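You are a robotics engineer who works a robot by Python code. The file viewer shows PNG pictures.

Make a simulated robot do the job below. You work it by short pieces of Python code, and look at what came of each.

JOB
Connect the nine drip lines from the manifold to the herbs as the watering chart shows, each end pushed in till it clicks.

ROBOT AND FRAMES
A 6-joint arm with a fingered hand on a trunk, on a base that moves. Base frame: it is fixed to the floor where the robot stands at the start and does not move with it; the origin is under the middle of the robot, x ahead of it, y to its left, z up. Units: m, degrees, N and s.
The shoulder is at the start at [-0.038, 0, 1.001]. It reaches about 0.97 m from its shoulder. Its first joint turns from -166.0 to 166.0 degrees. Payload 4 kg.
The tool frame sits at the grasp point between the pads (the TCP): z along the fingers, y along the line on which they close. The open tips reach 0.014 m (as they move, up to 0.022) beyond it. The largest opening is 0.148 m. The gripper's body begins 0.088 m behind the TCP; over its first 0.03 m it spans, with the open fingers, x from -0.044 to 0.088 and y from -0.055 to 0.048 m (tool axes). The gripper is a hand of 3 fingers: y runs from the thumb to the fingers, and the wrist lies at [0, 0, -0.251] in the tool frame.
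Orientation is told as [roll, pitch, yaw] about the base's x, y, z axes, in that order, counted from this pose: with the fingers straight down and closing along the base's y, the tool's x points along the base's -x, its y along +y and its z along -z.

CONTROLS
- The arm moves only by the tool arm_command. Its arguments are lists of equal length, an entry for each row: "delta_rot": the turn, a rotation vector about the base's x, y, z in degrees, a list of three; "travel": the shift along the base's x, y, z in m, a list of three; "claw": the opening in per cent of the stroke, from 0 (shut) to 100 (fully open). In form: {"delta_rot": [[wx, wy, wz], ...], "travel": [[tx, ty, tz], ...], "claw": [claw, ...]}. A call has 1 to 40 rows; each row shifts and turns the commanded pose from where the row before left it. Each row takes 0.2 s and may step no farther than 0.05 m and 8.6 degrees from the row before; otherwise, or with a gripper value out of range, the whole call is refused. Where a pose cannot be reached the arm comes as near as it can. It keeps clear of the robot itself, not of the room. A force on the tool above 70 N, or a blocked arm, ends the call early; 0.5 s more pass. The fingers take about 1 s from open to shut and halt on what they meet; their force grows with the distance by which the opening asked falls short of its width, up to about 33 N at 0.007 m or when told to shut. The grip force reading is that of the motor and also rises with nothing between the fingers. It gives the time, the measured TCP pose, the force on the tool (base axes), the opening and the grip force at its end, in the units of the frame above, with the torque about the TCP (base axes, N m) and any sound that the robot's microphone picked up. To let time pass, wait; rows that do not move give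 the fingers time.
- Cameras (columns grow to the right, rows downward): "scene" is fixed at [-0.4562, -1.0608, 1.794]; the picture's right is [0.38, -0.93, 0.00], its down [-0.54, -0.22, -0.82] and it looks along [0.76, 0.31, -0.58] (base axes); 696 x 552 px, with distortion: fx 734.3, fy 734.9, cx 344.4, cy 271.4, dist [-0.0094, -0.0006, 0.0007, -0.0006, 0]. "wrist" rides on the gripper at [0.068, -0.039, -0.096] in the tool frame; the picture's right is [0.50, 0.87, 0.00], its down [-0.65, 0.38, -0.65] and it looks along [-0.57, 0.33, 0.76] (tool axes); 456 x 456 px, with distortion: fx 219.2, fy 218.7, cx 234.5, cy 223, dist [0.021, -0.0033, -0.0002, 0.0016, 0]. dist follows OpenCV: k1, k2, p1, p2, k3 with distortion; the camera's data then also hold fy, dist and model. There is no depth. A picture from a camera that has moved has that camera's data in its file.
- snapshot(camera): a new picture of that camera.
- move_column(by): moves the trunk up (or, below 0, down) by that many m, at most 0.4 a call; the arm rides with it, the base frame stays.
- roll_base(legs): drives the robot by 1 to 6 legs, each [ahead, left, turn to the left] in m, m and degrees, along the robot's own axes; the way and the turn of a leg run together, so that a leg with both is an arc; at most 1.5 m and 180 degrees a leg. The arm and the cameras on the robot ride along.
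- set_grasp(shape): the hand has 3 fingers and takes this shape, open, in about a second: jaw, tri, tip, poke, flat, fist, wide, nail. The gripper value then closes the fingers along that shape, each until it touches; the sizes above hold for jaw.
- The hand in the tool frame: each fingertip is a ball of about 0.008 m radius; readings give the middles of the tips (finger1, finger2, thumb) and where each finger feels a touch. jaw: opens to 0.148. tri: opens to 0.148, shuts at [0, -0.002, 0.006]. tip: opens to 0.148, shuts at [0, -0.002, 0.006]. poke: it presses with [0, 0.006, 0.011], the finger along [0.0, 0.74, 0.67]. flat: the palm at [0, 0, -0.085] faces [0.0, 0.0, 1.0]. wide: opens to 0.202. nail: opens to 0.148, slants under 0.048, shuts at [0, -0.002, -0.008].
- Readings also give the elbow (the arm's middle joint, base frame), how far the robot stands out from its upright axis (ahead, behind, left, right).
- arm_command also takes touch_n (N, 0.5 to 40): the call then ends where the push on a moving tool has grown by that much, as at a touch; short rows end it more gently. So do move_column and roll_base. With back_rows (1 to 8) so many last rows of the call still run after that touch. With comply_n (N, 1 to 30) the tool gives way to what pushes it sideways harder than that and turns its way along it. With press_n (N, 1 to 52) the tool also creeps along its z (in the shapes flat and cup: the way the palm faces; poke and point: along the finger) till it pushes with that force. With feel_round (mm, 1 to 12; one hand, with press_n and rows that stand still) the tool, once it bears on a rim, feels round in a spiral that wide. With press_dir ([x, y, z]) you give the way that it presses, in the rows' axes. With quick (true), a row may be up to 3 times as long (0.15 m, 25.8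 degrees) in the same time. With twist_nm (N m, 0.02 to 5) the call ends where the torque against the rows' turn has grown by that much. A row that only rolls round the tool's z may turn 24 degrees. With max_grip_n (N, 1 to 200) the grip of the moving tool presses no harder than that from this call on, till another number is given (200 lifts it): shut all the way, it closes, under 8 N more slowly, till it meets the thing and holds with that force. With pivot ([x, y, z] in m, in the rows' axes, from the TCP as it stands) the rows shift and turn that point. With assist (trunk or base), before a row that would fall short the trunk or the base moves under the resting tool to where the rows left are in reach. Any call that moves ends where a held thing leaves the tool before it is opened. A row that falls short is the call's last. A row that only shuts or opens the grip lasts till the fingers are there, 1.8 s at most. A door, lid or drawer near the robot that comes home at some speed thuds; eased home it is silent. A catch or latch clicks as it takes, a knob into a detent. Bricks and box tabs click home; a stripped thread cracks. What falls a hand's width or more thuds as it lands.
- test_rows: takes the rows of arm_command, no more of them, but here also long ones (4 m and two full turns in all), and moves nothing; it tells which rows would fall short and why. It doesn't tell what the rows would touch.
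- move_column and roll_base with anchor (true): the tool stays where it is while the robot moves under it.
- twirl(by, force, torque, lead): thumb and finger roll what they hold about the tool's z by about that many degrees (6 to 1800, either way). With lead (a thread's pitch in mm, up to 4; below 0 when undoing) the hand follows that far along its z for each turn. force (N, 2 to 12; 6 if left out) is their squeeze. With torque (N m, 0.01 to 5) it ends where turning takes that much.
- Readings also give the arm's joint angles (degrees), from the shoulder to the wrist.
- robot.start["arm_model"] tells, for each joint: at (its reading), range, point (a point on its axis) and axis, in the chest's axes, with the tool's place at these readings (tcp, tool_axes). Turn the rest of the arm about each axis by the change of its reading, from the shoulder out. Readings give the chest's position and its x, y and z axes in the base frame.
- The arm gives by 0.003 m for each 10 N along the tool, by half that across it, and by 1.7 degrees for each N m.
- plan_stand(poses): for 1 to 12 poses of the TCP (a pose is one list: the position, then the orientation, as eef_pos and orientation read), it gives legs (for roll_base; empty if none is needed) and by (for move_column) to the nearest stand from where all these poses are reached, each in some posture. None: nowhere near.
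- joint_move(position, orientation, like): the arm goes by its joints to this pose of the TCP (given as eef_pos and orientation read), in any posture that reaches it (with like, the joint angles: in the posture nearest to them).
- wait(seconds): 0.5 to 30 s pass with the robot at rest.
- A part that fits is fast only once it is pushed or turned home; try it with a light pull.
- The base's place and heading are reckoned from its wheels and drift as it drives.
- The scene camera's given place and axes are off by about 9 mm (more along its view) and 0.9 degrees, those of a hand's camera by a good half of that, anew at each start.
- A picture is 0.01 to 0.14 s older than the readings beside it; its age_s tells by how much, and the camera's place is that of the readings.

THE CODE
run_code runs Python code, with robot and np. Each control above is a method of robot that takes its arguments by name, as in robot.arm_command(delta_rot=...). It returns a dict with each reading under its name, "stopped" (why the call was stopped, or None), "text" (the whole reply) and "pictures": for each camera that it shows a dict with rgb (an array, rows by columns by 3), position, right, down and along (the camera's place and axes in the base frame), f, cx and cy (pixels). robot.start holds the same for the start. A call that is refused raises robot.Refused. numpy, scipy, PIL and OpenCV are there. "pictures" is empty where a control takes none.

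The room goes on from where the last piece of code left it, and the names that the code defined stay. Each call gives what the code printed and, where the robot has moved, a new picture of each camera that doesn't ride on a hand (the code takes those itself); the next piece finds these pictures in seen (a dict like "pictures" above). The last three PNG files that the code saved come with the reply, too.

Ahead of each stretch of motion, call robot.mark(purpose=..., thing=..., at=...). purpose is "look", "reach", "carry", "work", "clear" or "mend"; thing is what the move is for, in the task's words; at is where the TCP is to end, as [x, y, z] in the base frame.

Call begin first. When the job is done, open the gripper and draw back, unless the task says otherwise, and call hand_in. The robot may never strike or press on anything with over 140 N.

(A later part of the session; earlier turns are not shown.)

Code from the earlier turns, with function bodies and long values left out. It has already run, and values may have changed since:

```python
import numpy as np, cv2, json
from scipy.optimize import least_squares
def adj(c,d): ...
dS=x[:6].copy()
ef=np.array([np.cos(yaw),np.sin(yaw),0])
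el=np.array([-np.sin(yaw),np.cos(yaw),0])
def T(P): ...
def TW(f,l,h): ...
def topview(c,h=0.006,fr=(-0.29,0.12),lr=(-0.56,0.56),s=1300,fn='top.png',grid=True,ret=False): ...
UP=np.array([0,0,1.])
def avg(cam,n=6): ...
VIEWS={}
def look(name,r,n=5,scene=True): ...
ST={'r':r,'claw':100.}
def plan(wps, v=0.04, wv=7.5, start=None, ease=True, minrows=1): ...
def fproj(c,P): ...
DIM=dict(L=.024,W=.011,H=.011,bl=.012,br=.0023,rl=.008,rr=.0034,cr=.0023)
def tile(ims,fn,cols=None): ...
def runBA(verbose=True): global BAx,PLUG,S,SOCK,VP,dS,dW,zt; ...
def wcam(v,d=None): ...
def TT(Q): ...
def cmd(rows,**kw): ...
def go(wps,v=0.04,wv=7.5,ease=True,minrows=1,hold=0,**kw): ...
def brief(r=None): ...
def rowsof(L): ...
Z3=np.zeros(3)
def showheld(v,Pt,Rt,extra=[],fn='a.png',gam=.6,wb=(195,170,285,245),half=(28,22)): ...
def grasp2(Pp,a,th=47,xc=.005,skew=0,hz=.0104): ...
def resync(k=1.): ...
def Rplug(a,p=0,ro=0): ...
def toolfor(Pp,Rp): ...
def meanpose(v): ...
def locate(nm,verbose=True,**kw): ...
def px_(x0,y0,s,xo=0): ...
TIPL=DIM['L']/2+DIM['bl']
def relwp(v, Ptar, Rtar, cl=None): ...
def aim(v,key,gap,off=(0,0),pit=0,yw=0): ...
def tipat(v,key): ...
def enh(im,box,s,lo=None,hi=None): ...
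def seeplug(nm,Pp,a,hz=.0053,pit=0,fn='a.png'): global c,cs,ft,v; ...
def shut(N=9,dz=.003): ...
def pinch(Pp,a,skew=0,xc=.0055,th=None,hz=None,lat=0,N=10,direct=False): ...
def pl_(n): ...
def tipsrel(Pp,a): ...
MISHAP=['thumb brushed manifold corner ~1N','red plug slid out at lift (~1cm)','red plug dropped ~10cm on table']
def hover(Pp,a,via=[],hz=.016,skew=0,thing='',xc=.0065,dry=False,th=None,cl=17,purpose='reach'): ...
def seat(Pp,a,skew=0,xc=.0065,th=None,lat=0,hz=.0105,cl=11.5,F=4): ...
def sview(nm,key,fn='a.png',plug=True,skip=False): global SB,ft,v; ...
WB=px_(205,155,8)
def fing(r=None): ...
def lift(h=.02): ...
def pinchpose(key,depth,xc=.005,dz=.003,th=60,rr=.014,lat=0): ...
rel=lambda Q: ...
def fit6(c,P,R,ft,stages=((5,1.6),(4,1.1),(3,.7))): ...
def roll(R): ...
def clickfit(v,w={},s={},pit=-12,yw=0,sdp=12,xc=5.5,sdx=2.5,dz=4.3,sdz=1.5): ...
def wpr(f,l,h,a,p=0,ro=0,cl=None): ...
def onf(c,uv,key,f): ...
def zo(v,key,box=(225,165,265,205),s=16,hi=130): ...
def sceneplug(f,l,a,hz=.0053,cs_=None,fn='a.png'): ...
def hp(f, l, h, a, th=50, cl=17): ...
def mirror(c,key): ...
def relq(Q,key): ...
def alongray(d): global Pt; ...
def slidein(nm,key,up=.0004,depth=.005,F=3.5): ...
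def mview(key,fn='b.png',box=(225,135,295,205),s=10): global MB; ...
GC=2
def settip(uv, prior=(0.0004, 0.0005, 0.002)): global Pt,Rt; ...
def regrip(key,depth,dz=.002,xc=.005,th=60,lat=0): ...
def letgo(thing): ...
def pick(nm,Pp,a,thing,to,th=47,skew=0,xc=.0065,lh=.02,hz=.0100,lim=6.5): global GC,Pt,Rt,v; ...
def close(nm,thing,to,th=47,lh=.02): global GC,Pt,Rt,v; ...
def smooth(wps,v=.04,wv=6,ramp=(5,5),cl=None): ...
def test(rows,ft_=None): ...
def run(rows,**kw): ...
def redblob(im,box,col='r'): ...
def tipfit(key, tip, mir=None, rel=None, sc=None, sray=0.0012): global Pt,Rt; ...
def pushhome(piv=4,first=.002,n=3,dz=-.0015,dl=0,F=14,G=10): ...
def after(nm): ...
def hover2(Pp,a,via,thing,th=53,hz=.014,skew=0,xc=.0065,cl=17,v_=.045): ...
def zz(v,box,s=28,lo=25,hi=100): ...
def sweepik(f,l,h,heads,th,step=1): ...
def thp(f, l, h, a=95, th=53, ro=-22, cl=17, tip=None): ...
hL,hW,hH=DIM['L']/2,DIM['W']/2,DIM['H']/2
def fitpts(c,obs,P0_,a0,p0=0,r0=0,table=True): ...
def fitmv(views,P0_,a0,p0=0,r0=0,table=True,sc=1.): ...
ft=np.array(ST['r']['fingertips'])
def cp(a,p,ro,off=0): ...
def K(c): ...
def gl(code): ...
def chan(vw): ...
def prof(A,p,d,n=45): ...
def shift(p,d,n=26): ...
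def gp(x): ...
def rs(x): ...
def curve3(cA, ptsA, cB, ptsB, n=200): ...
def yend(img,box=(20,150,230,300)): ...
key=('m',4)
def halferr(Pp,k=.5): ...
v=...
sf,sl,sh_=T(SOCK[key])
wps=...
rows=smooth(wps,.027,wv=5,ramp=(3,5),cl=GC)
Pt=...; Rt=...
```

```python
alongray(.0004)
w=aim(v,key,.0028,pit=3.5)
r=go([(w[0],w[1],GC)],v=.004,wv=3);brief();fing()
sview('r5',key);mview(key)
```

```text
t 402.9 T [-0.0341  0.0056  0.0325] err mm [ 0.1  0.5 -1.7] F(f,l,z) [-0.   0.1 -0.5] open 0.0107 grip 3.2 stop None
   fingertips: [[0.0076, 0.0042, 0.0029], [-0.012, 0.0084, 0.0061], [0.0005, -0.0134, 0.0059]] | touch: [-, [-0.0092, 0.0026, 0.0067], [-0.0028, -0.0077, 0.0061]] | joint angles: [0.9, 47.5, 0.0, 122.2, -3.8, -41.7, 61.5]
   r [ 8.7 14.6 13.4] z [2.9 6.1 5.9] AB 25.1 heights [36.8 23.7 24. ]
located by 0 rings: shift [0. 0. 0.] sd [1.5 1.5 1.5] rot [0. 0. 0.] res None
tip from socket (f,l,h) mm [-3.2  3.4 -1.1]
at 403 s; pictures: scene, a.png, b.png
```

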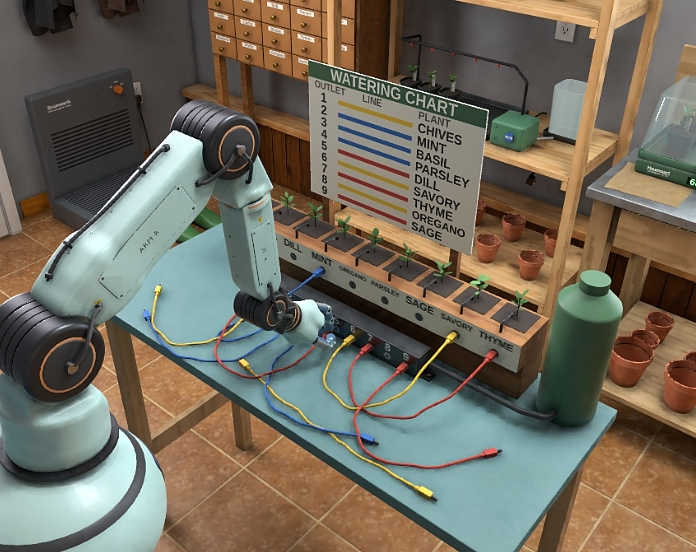

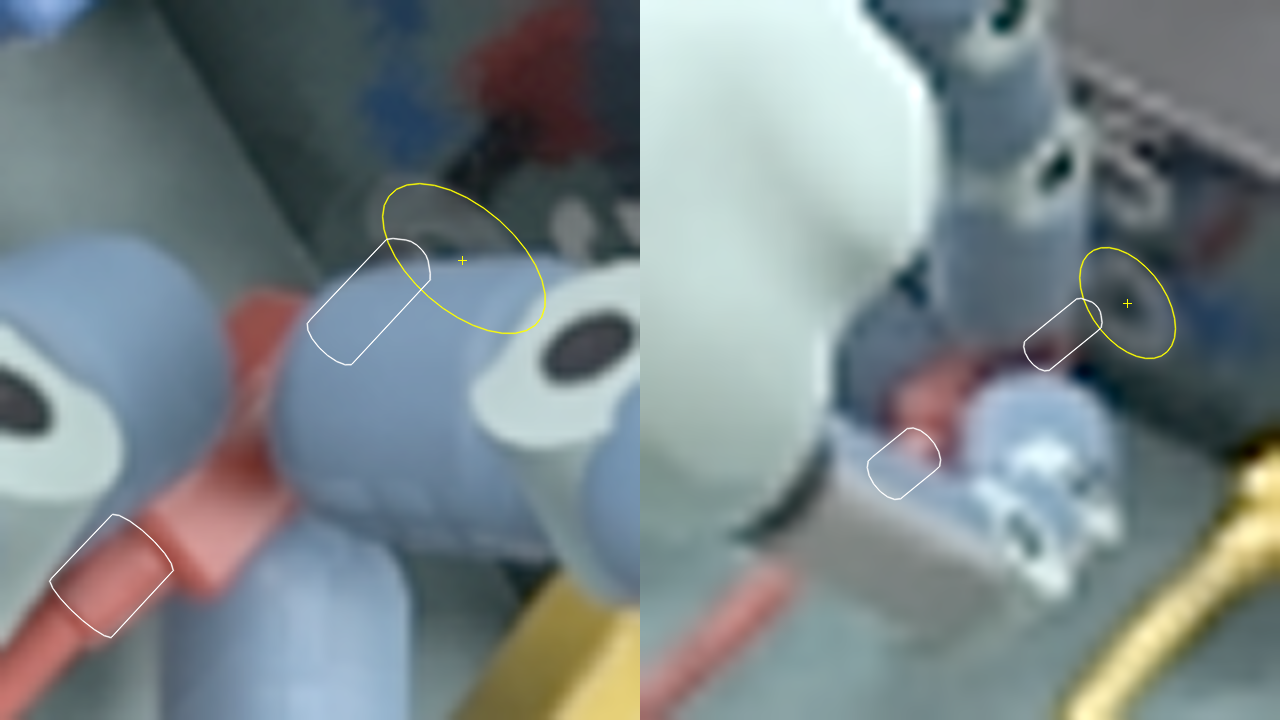

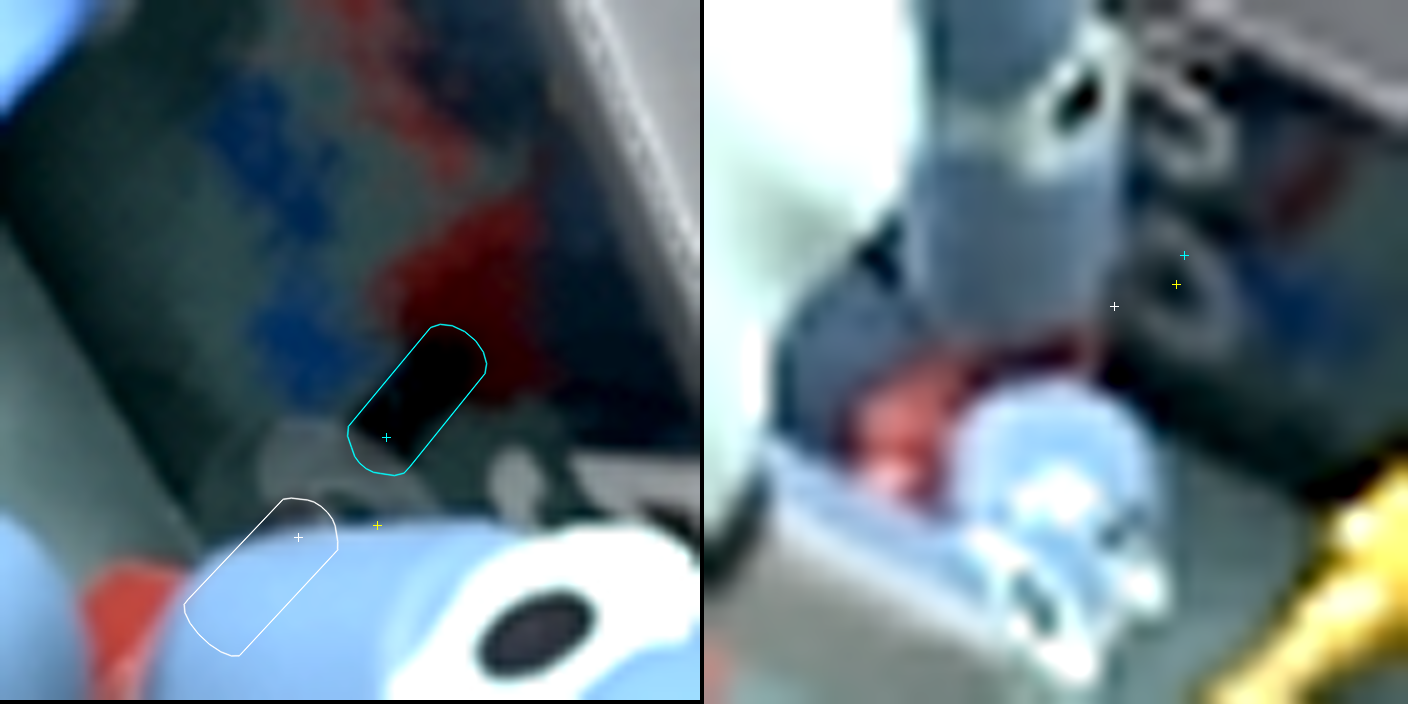

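```python
r=cmd(rowsof([(ef*.0005-el*.0008,GC)]*2));brief();fing()
sview('r6',key);mview(key)
```

```text
t 403.6 T [-0.0312  0.0017  0.0338] err mm [ 1.2 -2.2 -0.4] F(f,l,z) [ 0.5 -0.4  0.4] open 0.0107 grip 2.9 stop None
   fingertips: [[0.0076, 0.0042, 0.0029], [-0.012, 0.0084, 0.0061], [0.0005, -0.0134, 0.0059]] | touch: [-, [-0.0092, 0.0029, 0.0065], [-0.0026, -0.0078, 0.0071]] | joint angles: [1.3, 47.5, 0.0, 122.0, -4.3, -41.5, 61.6]
   r [ 8.7 14.6 13.4] z [2.9 6.1 5.9] AB 25.1 heights [38.1 25.  25.3]
located by 0 rings: shift [0. 0. 0.] sd [1.5 1.5 1.5] rot [0. 0. 0.] res None
tip from socket (f,l,h) mm [-1.4  0.2 -0. ]
at 404 s; pictures: scene, a.png, b.png
```

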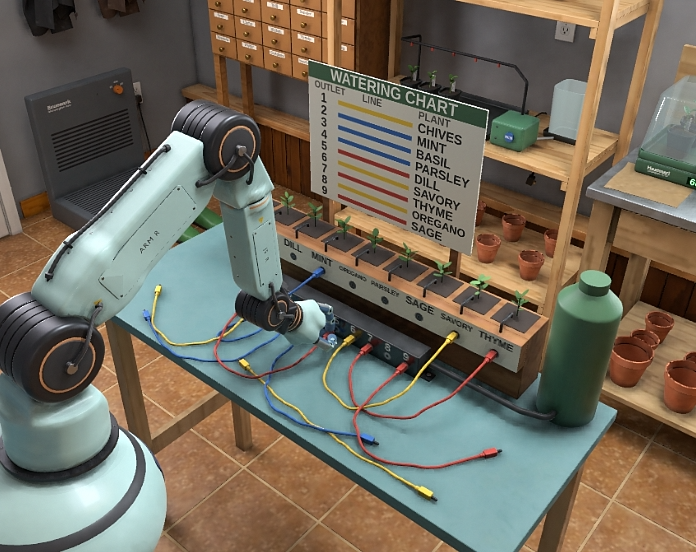

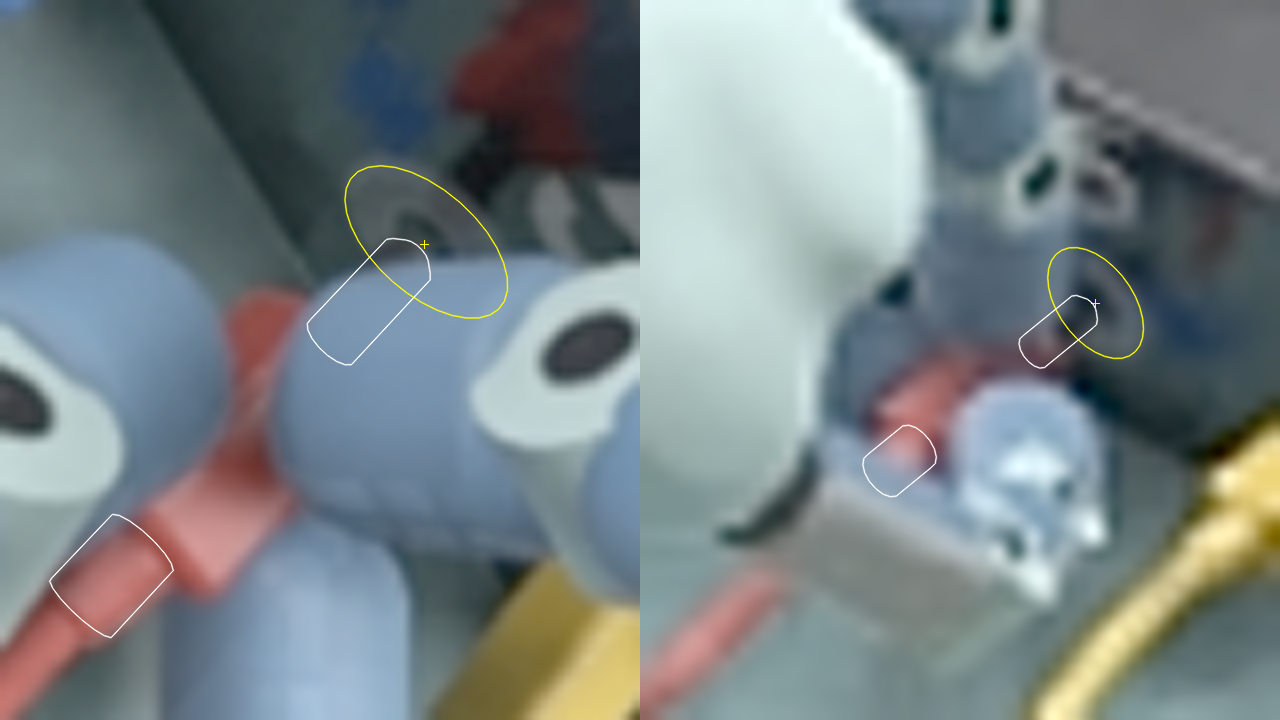

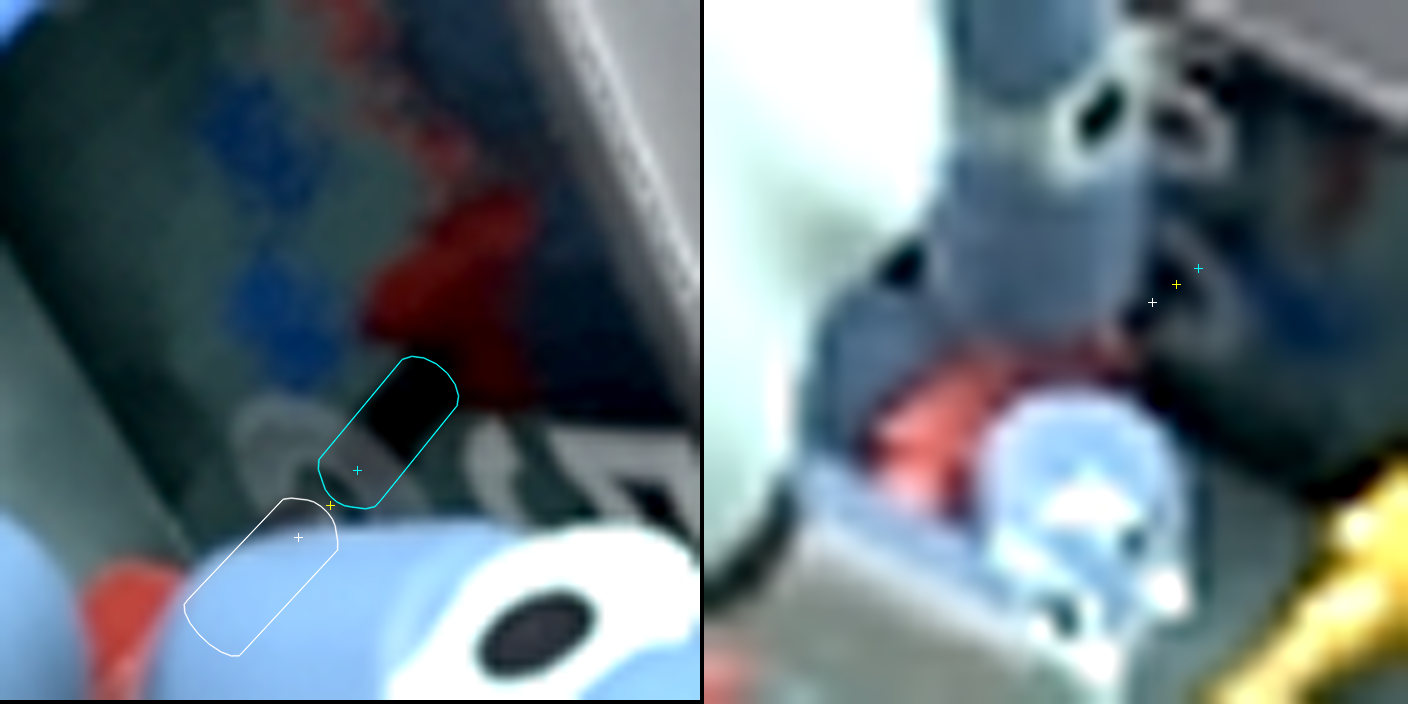

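```python
robot.mark(purpose='work',thing='push red drip line end into outlet 5',at=list(ST['cmd'][0]+ef*.014))
r=cmd(rowsof([(ef*.0006+el*.0004+UP*.0002,GC),(ef*.002,GC),(ef*.002,GC),(ef*.002+UP*.0003,GC)]),touch_n=3.5);brief();fing()
sview('r7',key,skip=True);mview(key)
```

```text
t 405.2 T [-0.027   0.0031  0.0336] err mm [0. 0. 0.] F(f,l,z) [-0.2 -1.   0. ] open 0.0109 grip 4.1 stop stopped in row 4: the force on the tool changed by as much as was asked; the commanded pose now lies on the row's line, as far along as the tool got
   fingertips: [[0.0068, 0.0043, 0.0031], [-0.0119, 0.008, 0.0046], [0.0003, -0.0115, 0.0052]] | touch: [-, [-0.0087, 0.0039, 0.005], [-0.0024, -0.0071, 0.0061]] | joint angles: [1.2, 47.6, 0.0, 121.3, -4.3, -40.8, 61.7] | stopped in row 4: the force on the tool changed by as much as was asked; the commanded pose now lies on the row's line, as far along as the tool got
   r [ 8.  14.3 11.5] z [3.1 4.6 5.2] AB 23.0 heights [37.3 25.7 26.2]
located by 0 rings: shift [0. 0. 0.] sd [1.5 1.5 1.5] rot [0. 0. 0.] res None
tip from socket (f,l,h) mm [ 2.6  0.9 -0.4]
at 405 s; pictures: scene, a.png, b.png
```

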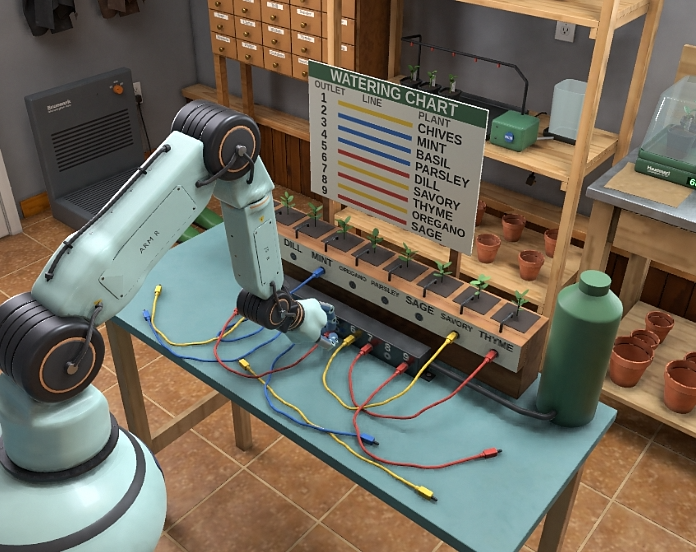

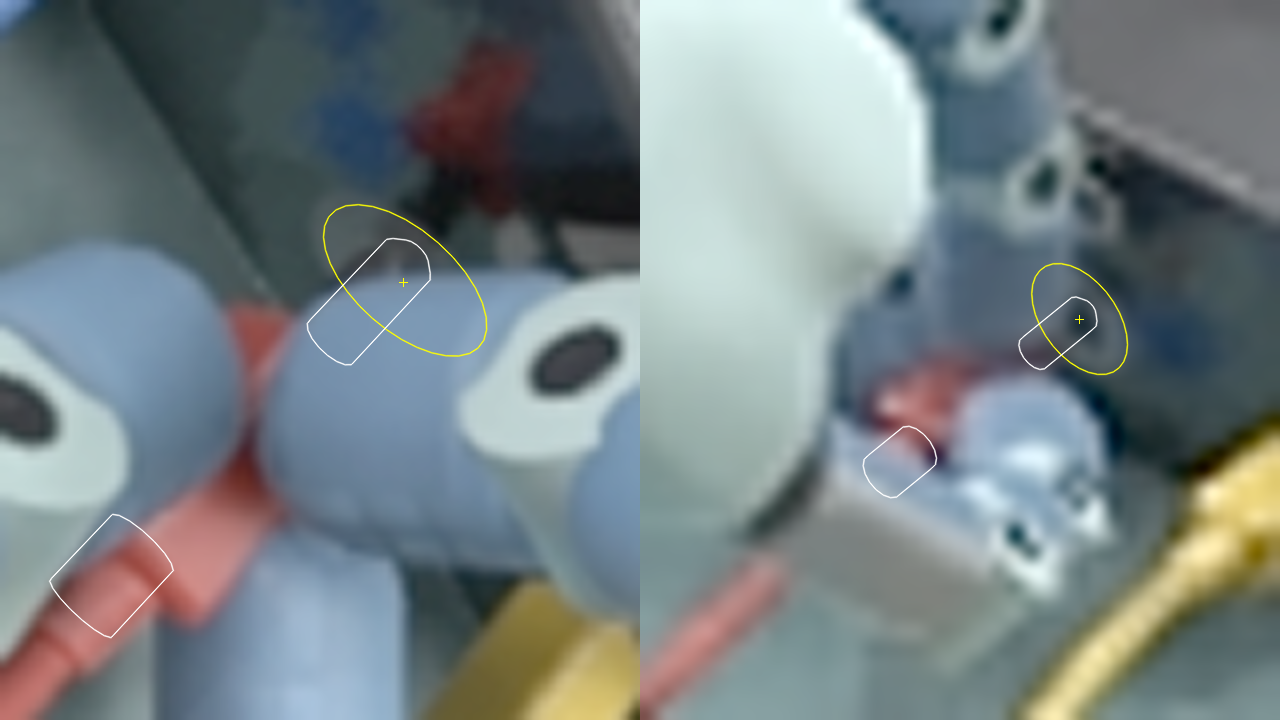

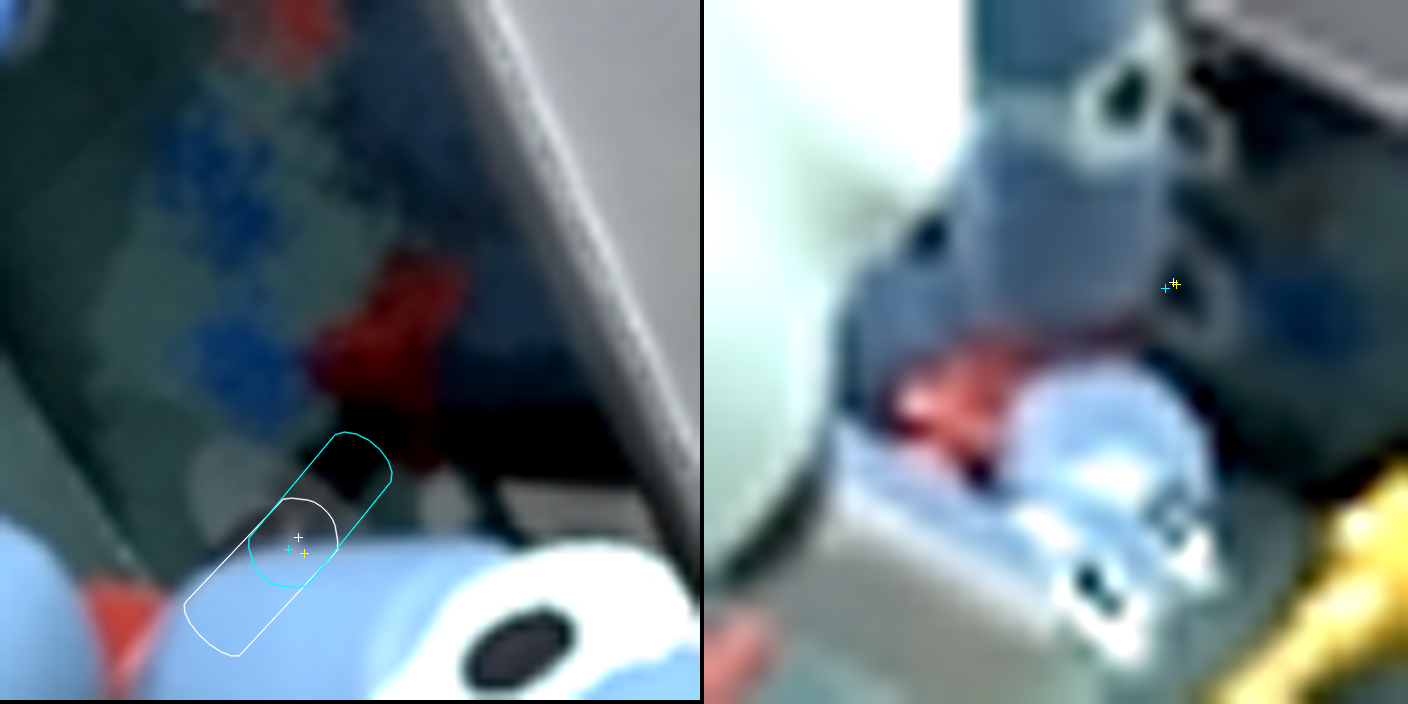

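```python
v['w']=avg('wrist',16)
def ringshift(v,key,du):
    # correct the located pose from a hand-measured offset of the ring in the picture (pixels), assuming the gap is right
    P,R=meanpose(v);c=wcam(v);u0=fproj(c,SOCK[key])[0];J=np.c_[fproj(c,SOCK[key]+el*.001)[0]-u0,fproj(c,SOCK[key]+UP*.001)[0]-u0]
    x=np.linalg.solve(J,du);v['true']=(P-(el*x[0]+UP*x[1])*.001,R);print('hand is',(-x).round(1),'mm (l,h) off its reading')
ringshift(VIEWS['r6'],key,(0,-1.2));ringshift(v,key,(-1.7,-1.7))
tile([zz(VIEWS['r6'],(240,170,270,196),s=24,lo=20,hi=105),zz(v,(238,172,268,198),s=24,lo=20,hi=105)],'a.png')
```

```text
hand is [-1.1 -0.7] mm (l,h) off its reading
hand is [-1.4  0.7] mm (l,h) off its reading
at 405 s; pictures: a.png
```

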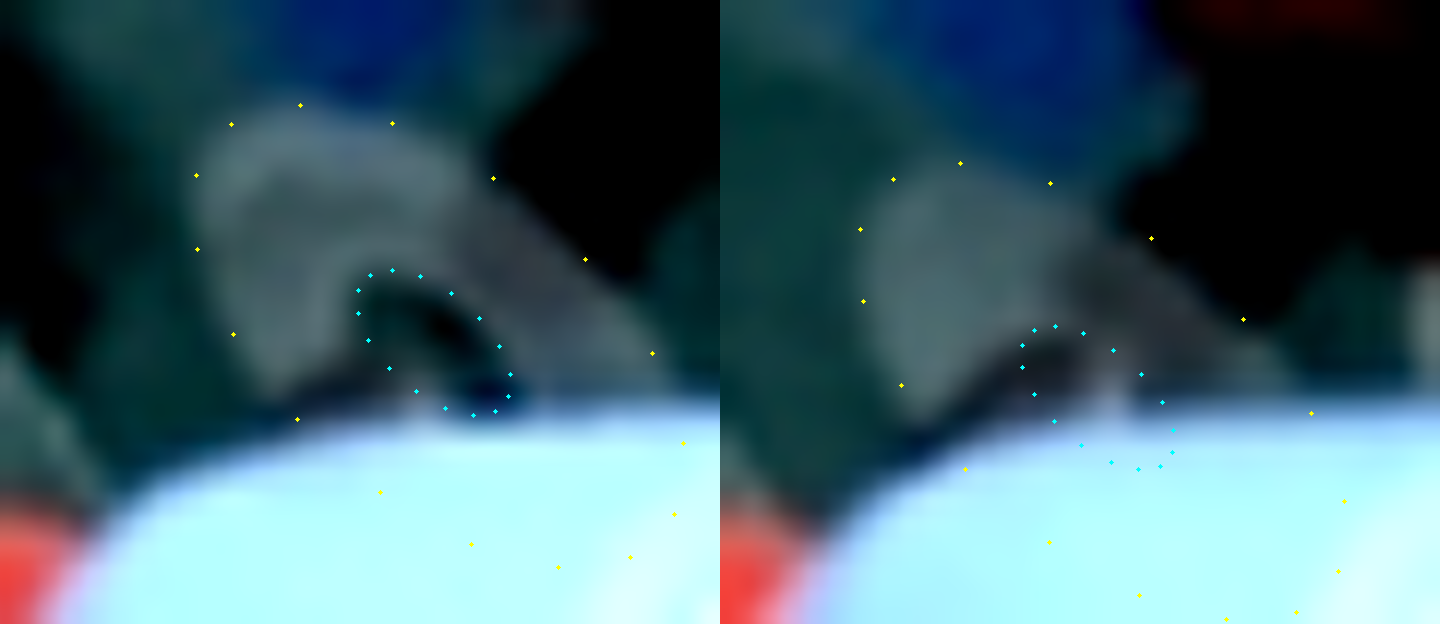

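```python
r=cmd(rowsof([(Z3,GC),(ef*.001,GC),(ef*.0015,GC),(ef*.0015,GC)]),touch_n=6,max_grip_n=10);brief();fing()
sview('r8',key,skip=True);mview(key)
```

```text
t 406.6 T [-0.0243  0.0032  0.0348] err mm [-1.2  0.5  1.2] F(f,l,z) [-2.9 -0.3  0.9] open 0.0108 grip 7.3 stop None
   fingertips: [[0.0046, 0.0032, 0.0016], [-0.0097, 0.0059, 0.0053], [-0.0006, -0.0106, 0.0056]] | touch: [[0.0014, 0.0004, 0.009], [-0.0081, 0.0014, 0.0049], [-0.0015, -0.008, 0.0046]] | joint angles: [1.1, 47.5, 0.0, 120.7, -4.2, -40.1, 61.7]
   r [ 5.6 11.4 10.6] z [1.6 5.3 5.6] AB 18.8 heights [37.7 27.1 26.8]
located by 0 rings: shift [0. 0. 0.] sd [1.5 1.5 1.5] rot [0. 0. 0.] res None
tip from socket (f,l,h) mm [5.7 1.6 0.8]
at 407 s; pictures: scene, a.png, b.png
```

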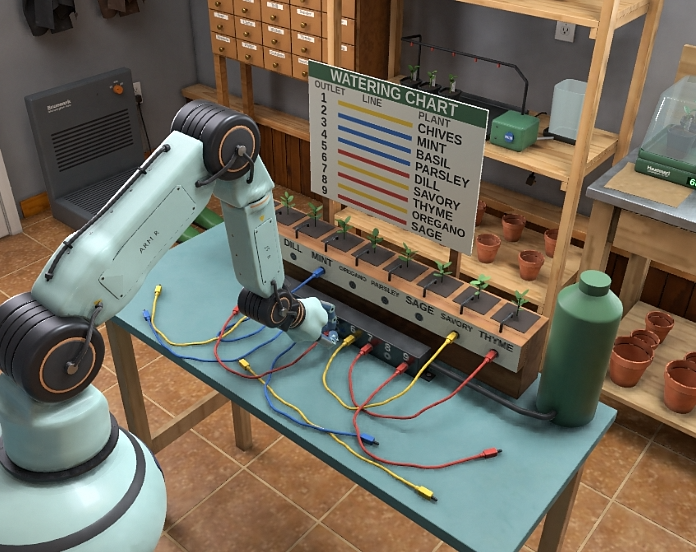

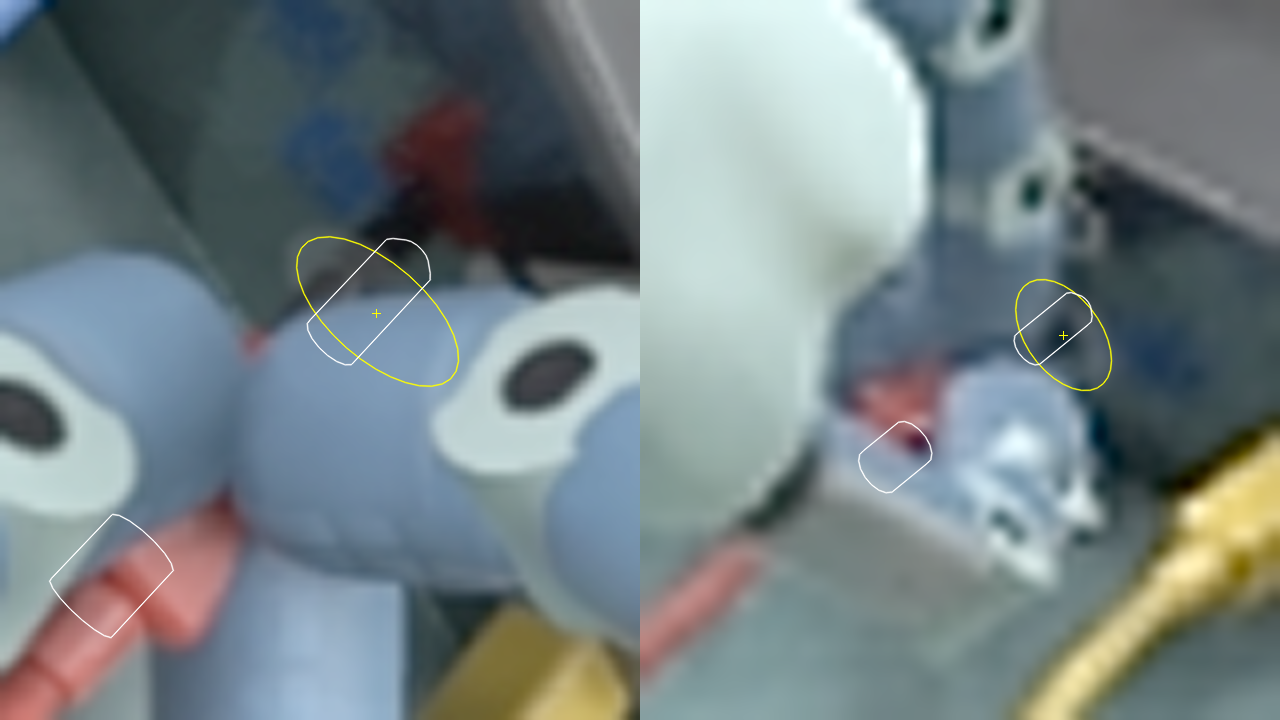

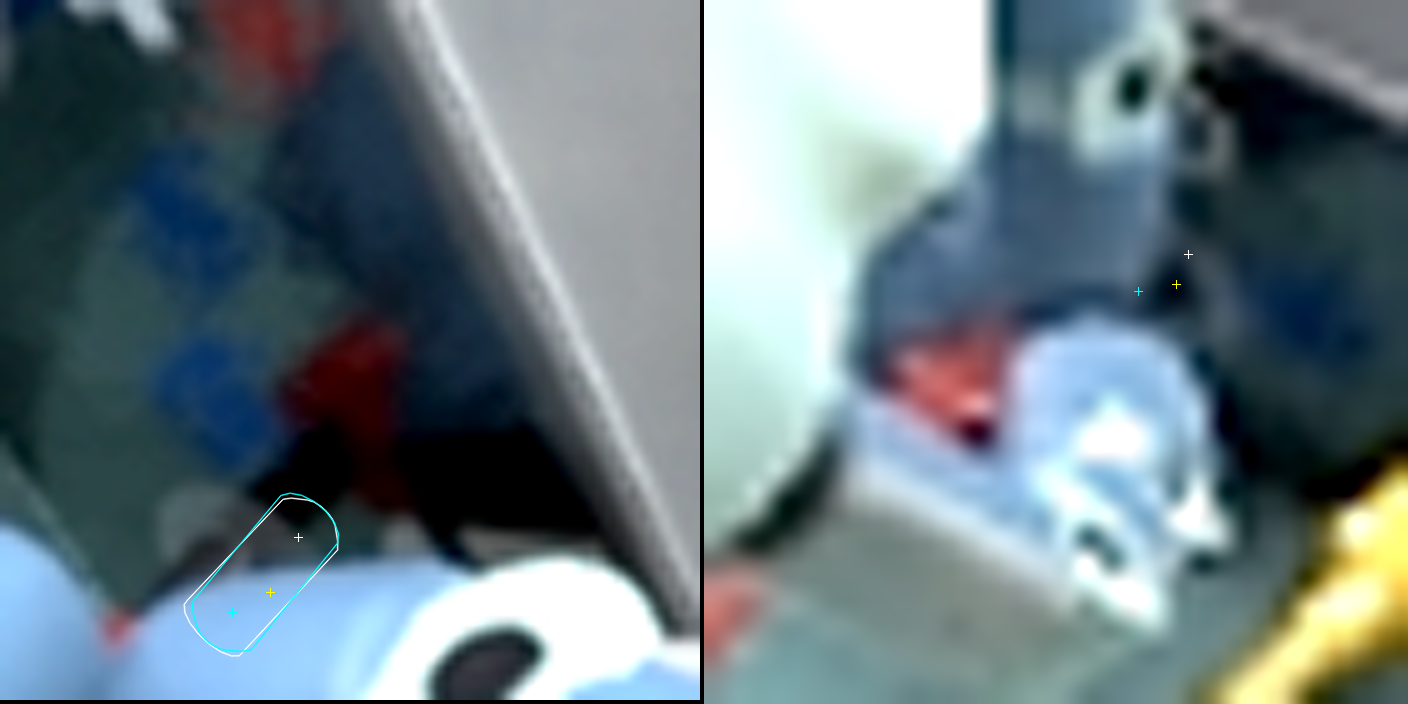

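```python
v['w']=avg('wrist',12);ringshift(v,key,(-1.6,-1.3))
tile([zz(v,(232,176,262,202),s=24,lo=20,hi=105),enh(v['w']['rgb'],(200,195,250,250),12,lo=30,hi=220)],'a.png')
P,R=meanpose(v);print(((TT(P+ft@R.T)-T(SOCK[key]))*1e3).round(1).tolist())
```

```text
hand is [-1.1  0.9] mm (l,h) off its reading
[[-19.0, 2.0, 16.4], [-23.7, -7.5, 5.8], [-24.3, 11.4, 5.6]]
at 407 s; pictures: a.png
```

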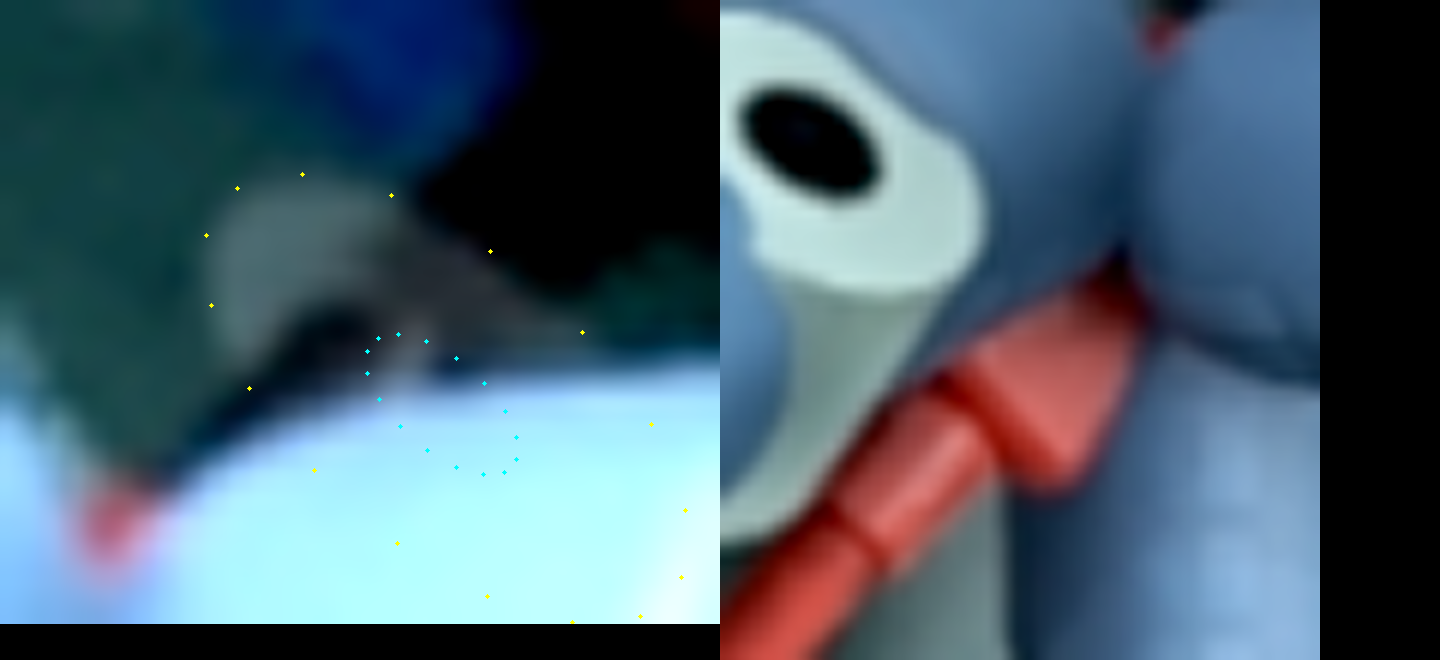

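```python
c=wcam(v);kz=px_(232,176,24);kr=px_(200,195,12);P,R=meanpose(v);cs=adj(v['s'],dS)
ob=[((-hL,-hW,hH),kr(335,497)),((-hL,hW,hH),kr(240,368)),((-hL-.007,0,0),kr(125,545)),((hL+DIM['bl'],0,0),kz(395,350))]
def rs(x):
    Pw=SOCK[key]+ef*x[0]+el*x[1]+UP*x[2];Rw=Rplug(x[3],x[4],x[5]);Pw=Pw-Rw[:,0]*TIPL
    o=[(fproj(c,Pw+Rw@np.array(q))[0]-u)/.7 for q,u in ob];q=(P+ft@R.T-Pw)@Rw
    return np.r_[np.concatenate(o),(x[0]+.0005)/.0007,x[5]/4,(q[1,1]+q[2,1])/2/.001,(q[0,2]-.0135)/.0015]
s_=least_squares(rs,np.zeros(6),x_scale=[.001]*3+[3]*3);x=s_.x;print((x[:3]*1e3).round(1),x[3:].round(1),s_.fun.round(1))
Rw=Rplug(*x[3:]);Pw=SOCK[key]+ef*x[0]+el*x[1]+UP*x[2]-Rw[:,0]*TIPL;print(((P+ft@R.T-Pw)@Rw*1e3).round(1))
Pt,Rt=R.T@(Pw-P),R.T@Rw;showheld(v,Pt,Rt,wb=(195,175,285,250))
```

```text
[-0.9  2.9  0.8] [ 1.6 -4.4  4.3] [ 0.9  1.7 -1.3 -0.   1.  -1.8 -0.2 -0.1 -0.6  1.1 -0.1  0.5]
[[ 3.5  0.7 14.2]
 [-0.6 -9.5  4. ]
 [-0.7  9.3  2.3]]
held at [-0.0236  0.0023  0.024 ] head 1.6 pitch -4.4 roll 4.3
at 407 s; pictures: a.png
```

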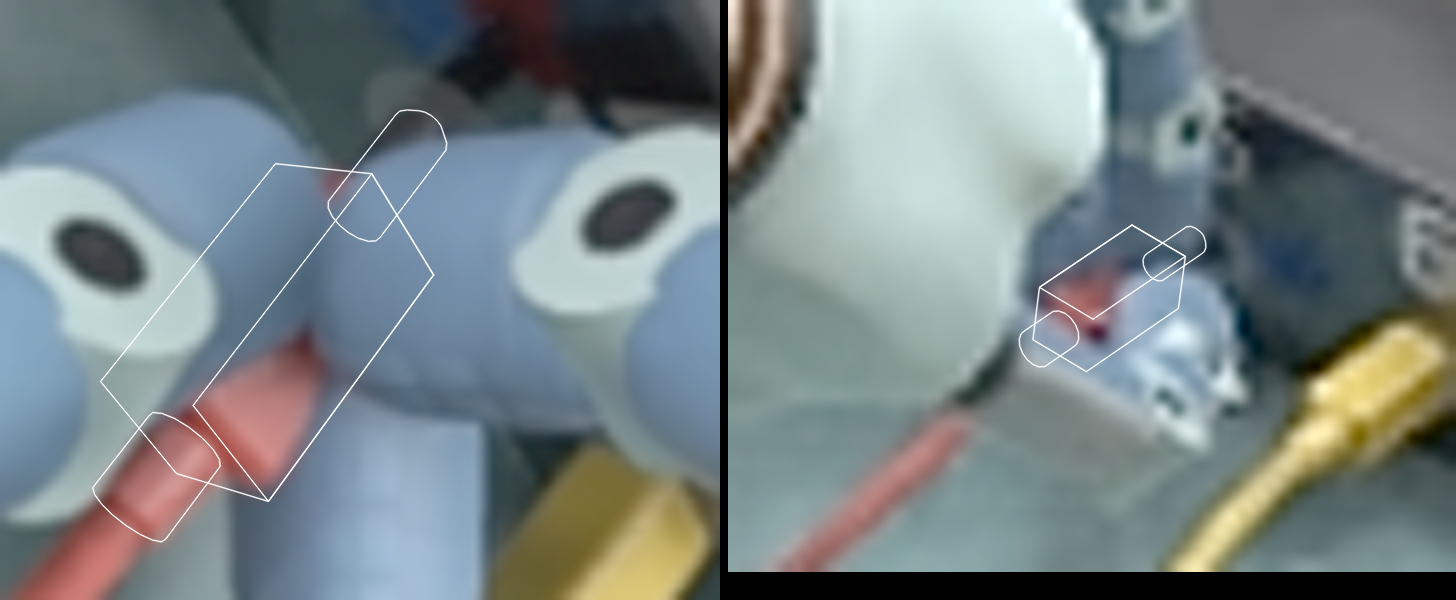

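```python
MISHAP.append('red plug missed outlet 5 (tip on rim, slid in the pinch); set down and regripped')
w1=relwp(v,*toolfor(TW(-.029,.001,.0235),Rplug(0,-3,3)));w2=relwp(v,*toolfor(TW(-.045,-.001,.016),Rplug(0,-1,2)));w3=relwp(v,*toolfor(TW(-.054,-.002,.0085),Rplug(0,0,2)))
rows=smooth([(w[0],w[1],GC) for w in(w1,w2,w3)],.008,wv=3,ramp=(1.5,1.5),cl=GC)
if test(rows):
    robot.mark(purpose='mend',thing='set the red drip line end down to grip it anew',at=list(w3[0]));run(rows,max_grip_n=5)
    v=look('r9',ST['r']);ft=np.array(ST['r']['fingertips']);locate('r9',verbose=False);showheld(v,Pt,Rt,wb=(185,175,285,260))
```

```text
rows 6 min [ -0.  48.   0. 121.  -1. -54.  58.] max [  0.  52.   0. 126.   1. -42.  60.] step 3.4 {'man': (9.5, 'f11', 1), 'table': (1.0, 'th2', 6)}
every row is in reach
at 407 s; pictures: scene
```

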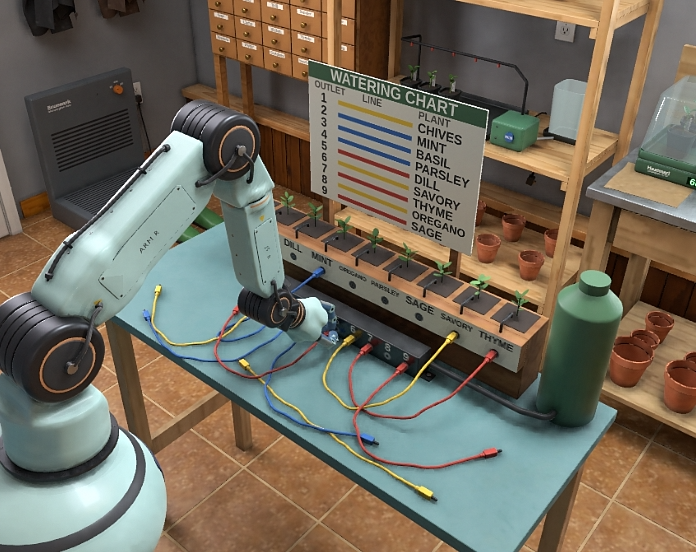

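```python
w3=relwp(v,*toolfor(TW(-.054,-.002,.0107),Rplug(0,0,2)))
rows=smooth([(w[0],w[1],GC) for w in(w1,w2,w3)],.008,wv=3,ramp=(1.5,1.5),cl=GC)
if test(rows):
    robot.mark(purpose='mend',thing='set the red drip line end down to grip it anew',at=list(w3[0]));run(rows,max_grip_n=5)
    v=look('r9',ST['r']);ft=np.array(ST['r']['fingertips']);locate('r9',verbose=False);showheld(v,Pt,Rt,wb=(185,175,285,260))
```

```text
rows 6 min [ -0.  48.   0. 121.  -2. -54.  58.] max [  0.  51.   0. 126.   1. -42.  60.] step 3.3 {'man': (9.3, 'f11', 1), 'table': (3.2, 'th2', 6)}
every row is in reach
t 408.1 T [-0.055  -0.0017  0.0198] err mm [-1.1 -0.6 -0.4] F(f,l,z) [-0.7 -0.1 -0.8] open 0.0108 grip 3.1 stop None
   fingertips: [[0.0087, 0.0043, 0.0044], [-0.0107, 0.0072, 0.0052], [-0.0006, -0.0106, 0.0056]] | touch: [-, [-0.008, 0.0032, 0.006], [-0.0019, -0.0079, 0.0057]] | joint angles: [0.1, 51.1, 0.0, 126.4, 1.1, -53.8, 57.9]
   r [ 9.7 12.9 10.6] z [4.4 5.2 5.6] AB 20.5 heights [24.5 12.5 11.5]
located by 1 rings: shift [-0.1 -0.4  0.2] sd [0.8 1.  0.9] rot [-0.   -0.   -0.01] res 0.0
held at [-0.0536 -0.0024  0.0098] head -0.2 pitch -0.1 roll 1.9
at 408 s; pictures: scene, a.png
```

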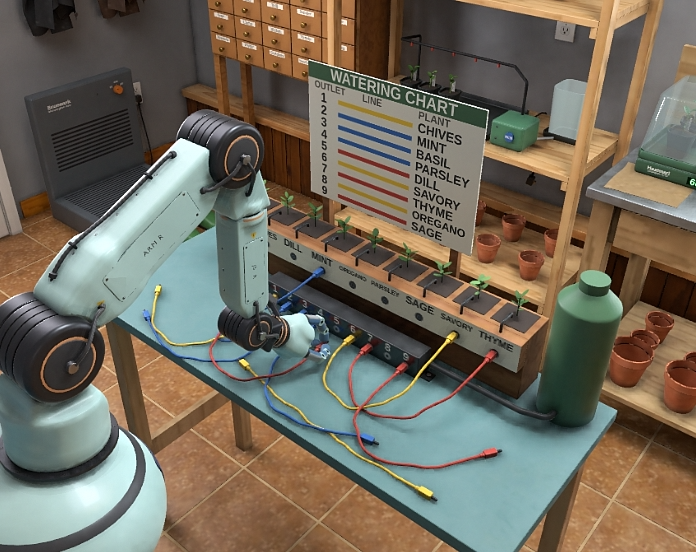

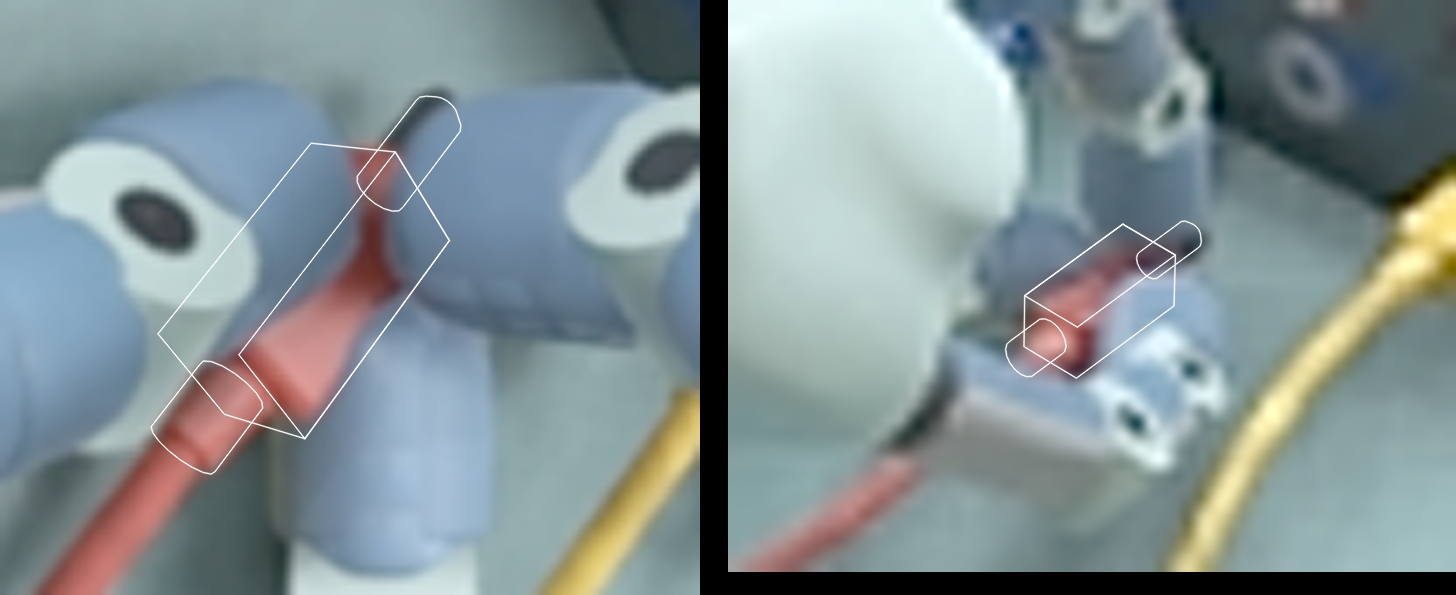

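```python
r=cmd(rowsof([(Z3,13.5),(-ef*.002,13.5),(-ef*.002,13.5)]));brief();fing()
Pp,a=seeplug('r10',TW(-.0535,-.003,.0053),0);q=tipsrel(Pp,a)
```

```text
t 409.8 T [-0.06   -0.0001  0.021 ] err mm [-1.5  1.2  0.8] F(f,l,z) [-0.2  0.3  4.1] open 0.0201 grip 0.0 stop None
   fingertips: [[0.0153, 0.009, 0.0048], [-0.0147, 0.009, 0.0051], [0.0002, -0.017, 0.0059]] | touch: [-, -, [-0.0051, -0.0179, 0.0156]] | joint angles: [0.0, 51.2, 0.0, 127.2, 1.1, -54.7, 58.0]
   r [17.7 17.2 17. ] z [4.8 5.1 5.9] AB 30.0 heights [31.7 11.8 10.4]
plug [-0.0529 -0.0039  0.0053] head 5.3 e 11.0 shift [ 0.6 -0.9  0. ]
tips rel plug [[8.3, 2.5, 26.6], [-9.3, -11.5, 6.7], [-6.0, 18.3, 5.3]]
at 410 s; pictures: scene, a.png
```

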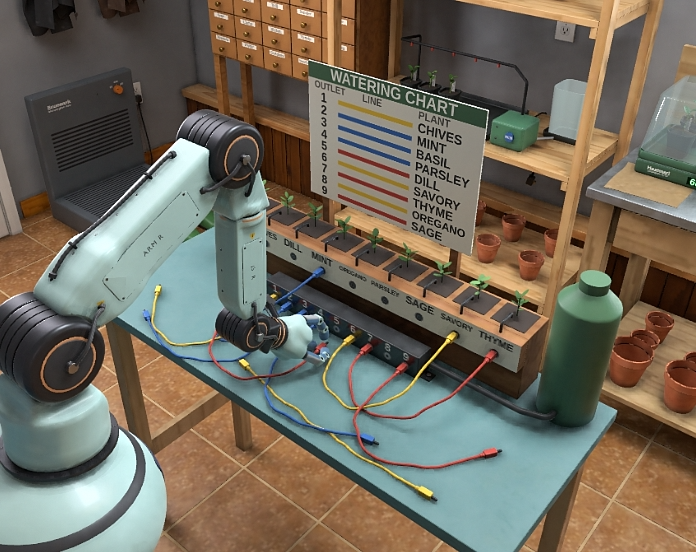

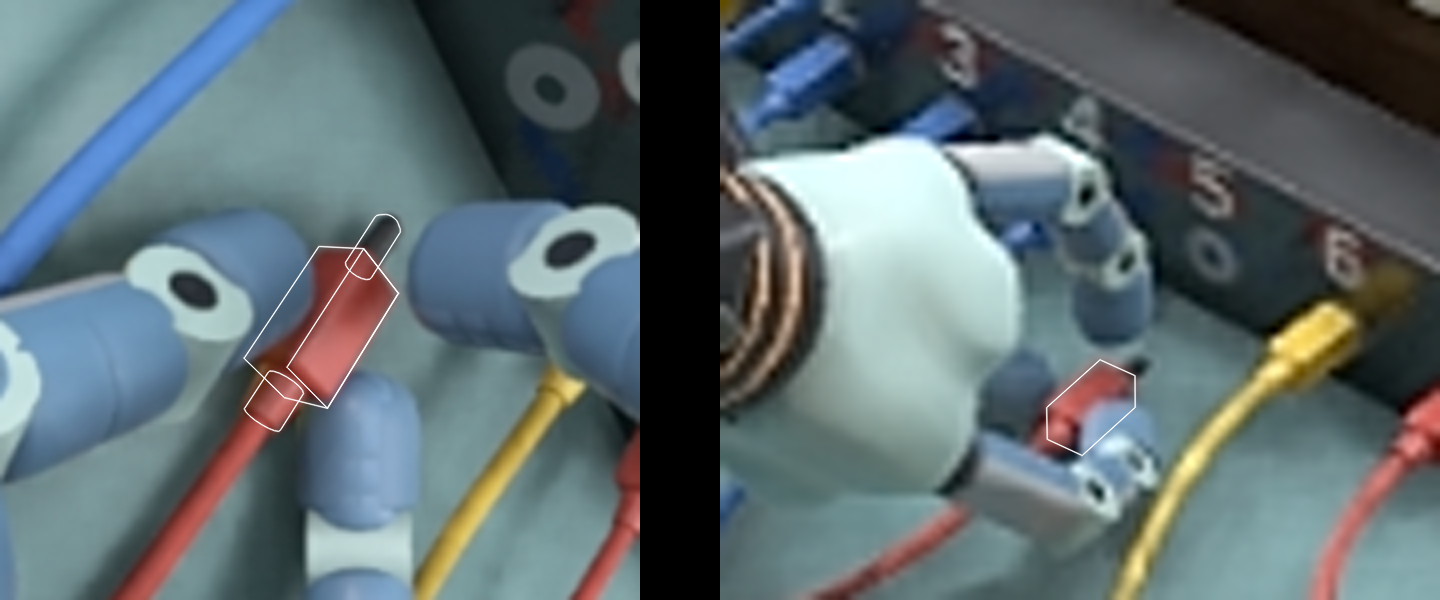

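```python
Pg,Rg=grasp2(halferr(Pp)+el*.0005,a,53,.0055,0,.009);w=relwp(v,Pg,Rg)
rows=plan([(w[0]+UP*.003,w[1],13.5)],.004,4,start=ST['cmd'],ease=False,minrows=2)
for d_ in(.0015,.001): rows['travel'].append([0,0,-d_]);rows['delta_rot'].append([0,0,0]);rows['claw'].append(13.5)
robot.mark(purpose='mend',thing='grip the red drip line end anew',at=list(Pg))
r=cmd(rows,max_grip_n=12);r=cmd(rowsof([(Z3,13.5)]*3),press_n=4,press_dir=[0,0,-1]);brief();fing()
Pp,a=seeplug('r11',Pp,a);q=tipsrel(Pp,a)
```

```text
t 411.6 T [-0.0598 -0.0033  0.02  ] err mm [0. 0. 0.] F(f,l,z) [-0.3  1.1  3.8] open 0.0212 grip 0.1 stop None
   fingertips: [[0.0153, 0.009, 0.0048], [-0.0147, 0.009, 0.0051], [0.0003, -0.0175, 0.0065]] | touch: [-, -, [-0.0056, -0.0199, 0.0147]] | joint angles: [4.7, 52.5, 0.0, 127.1, -10.5, -58.4, 60.6]
   r [17.7 17.2 17.5] z [4.8 5.1 6.5] AB 30.5 heights [31.3 10.1  9.6]
plug [-0.0537 -0.0055  0.0053] head 4.4 e 11.8 shift [-0.8 -1.6  0. ]
tips rel plug [[8.8, 2.1, 25.7], [-6.3, -12.8, 4.5], [-5.8, 17.7, 4.0]]
at 412 s; pictures: scene, a.png
```

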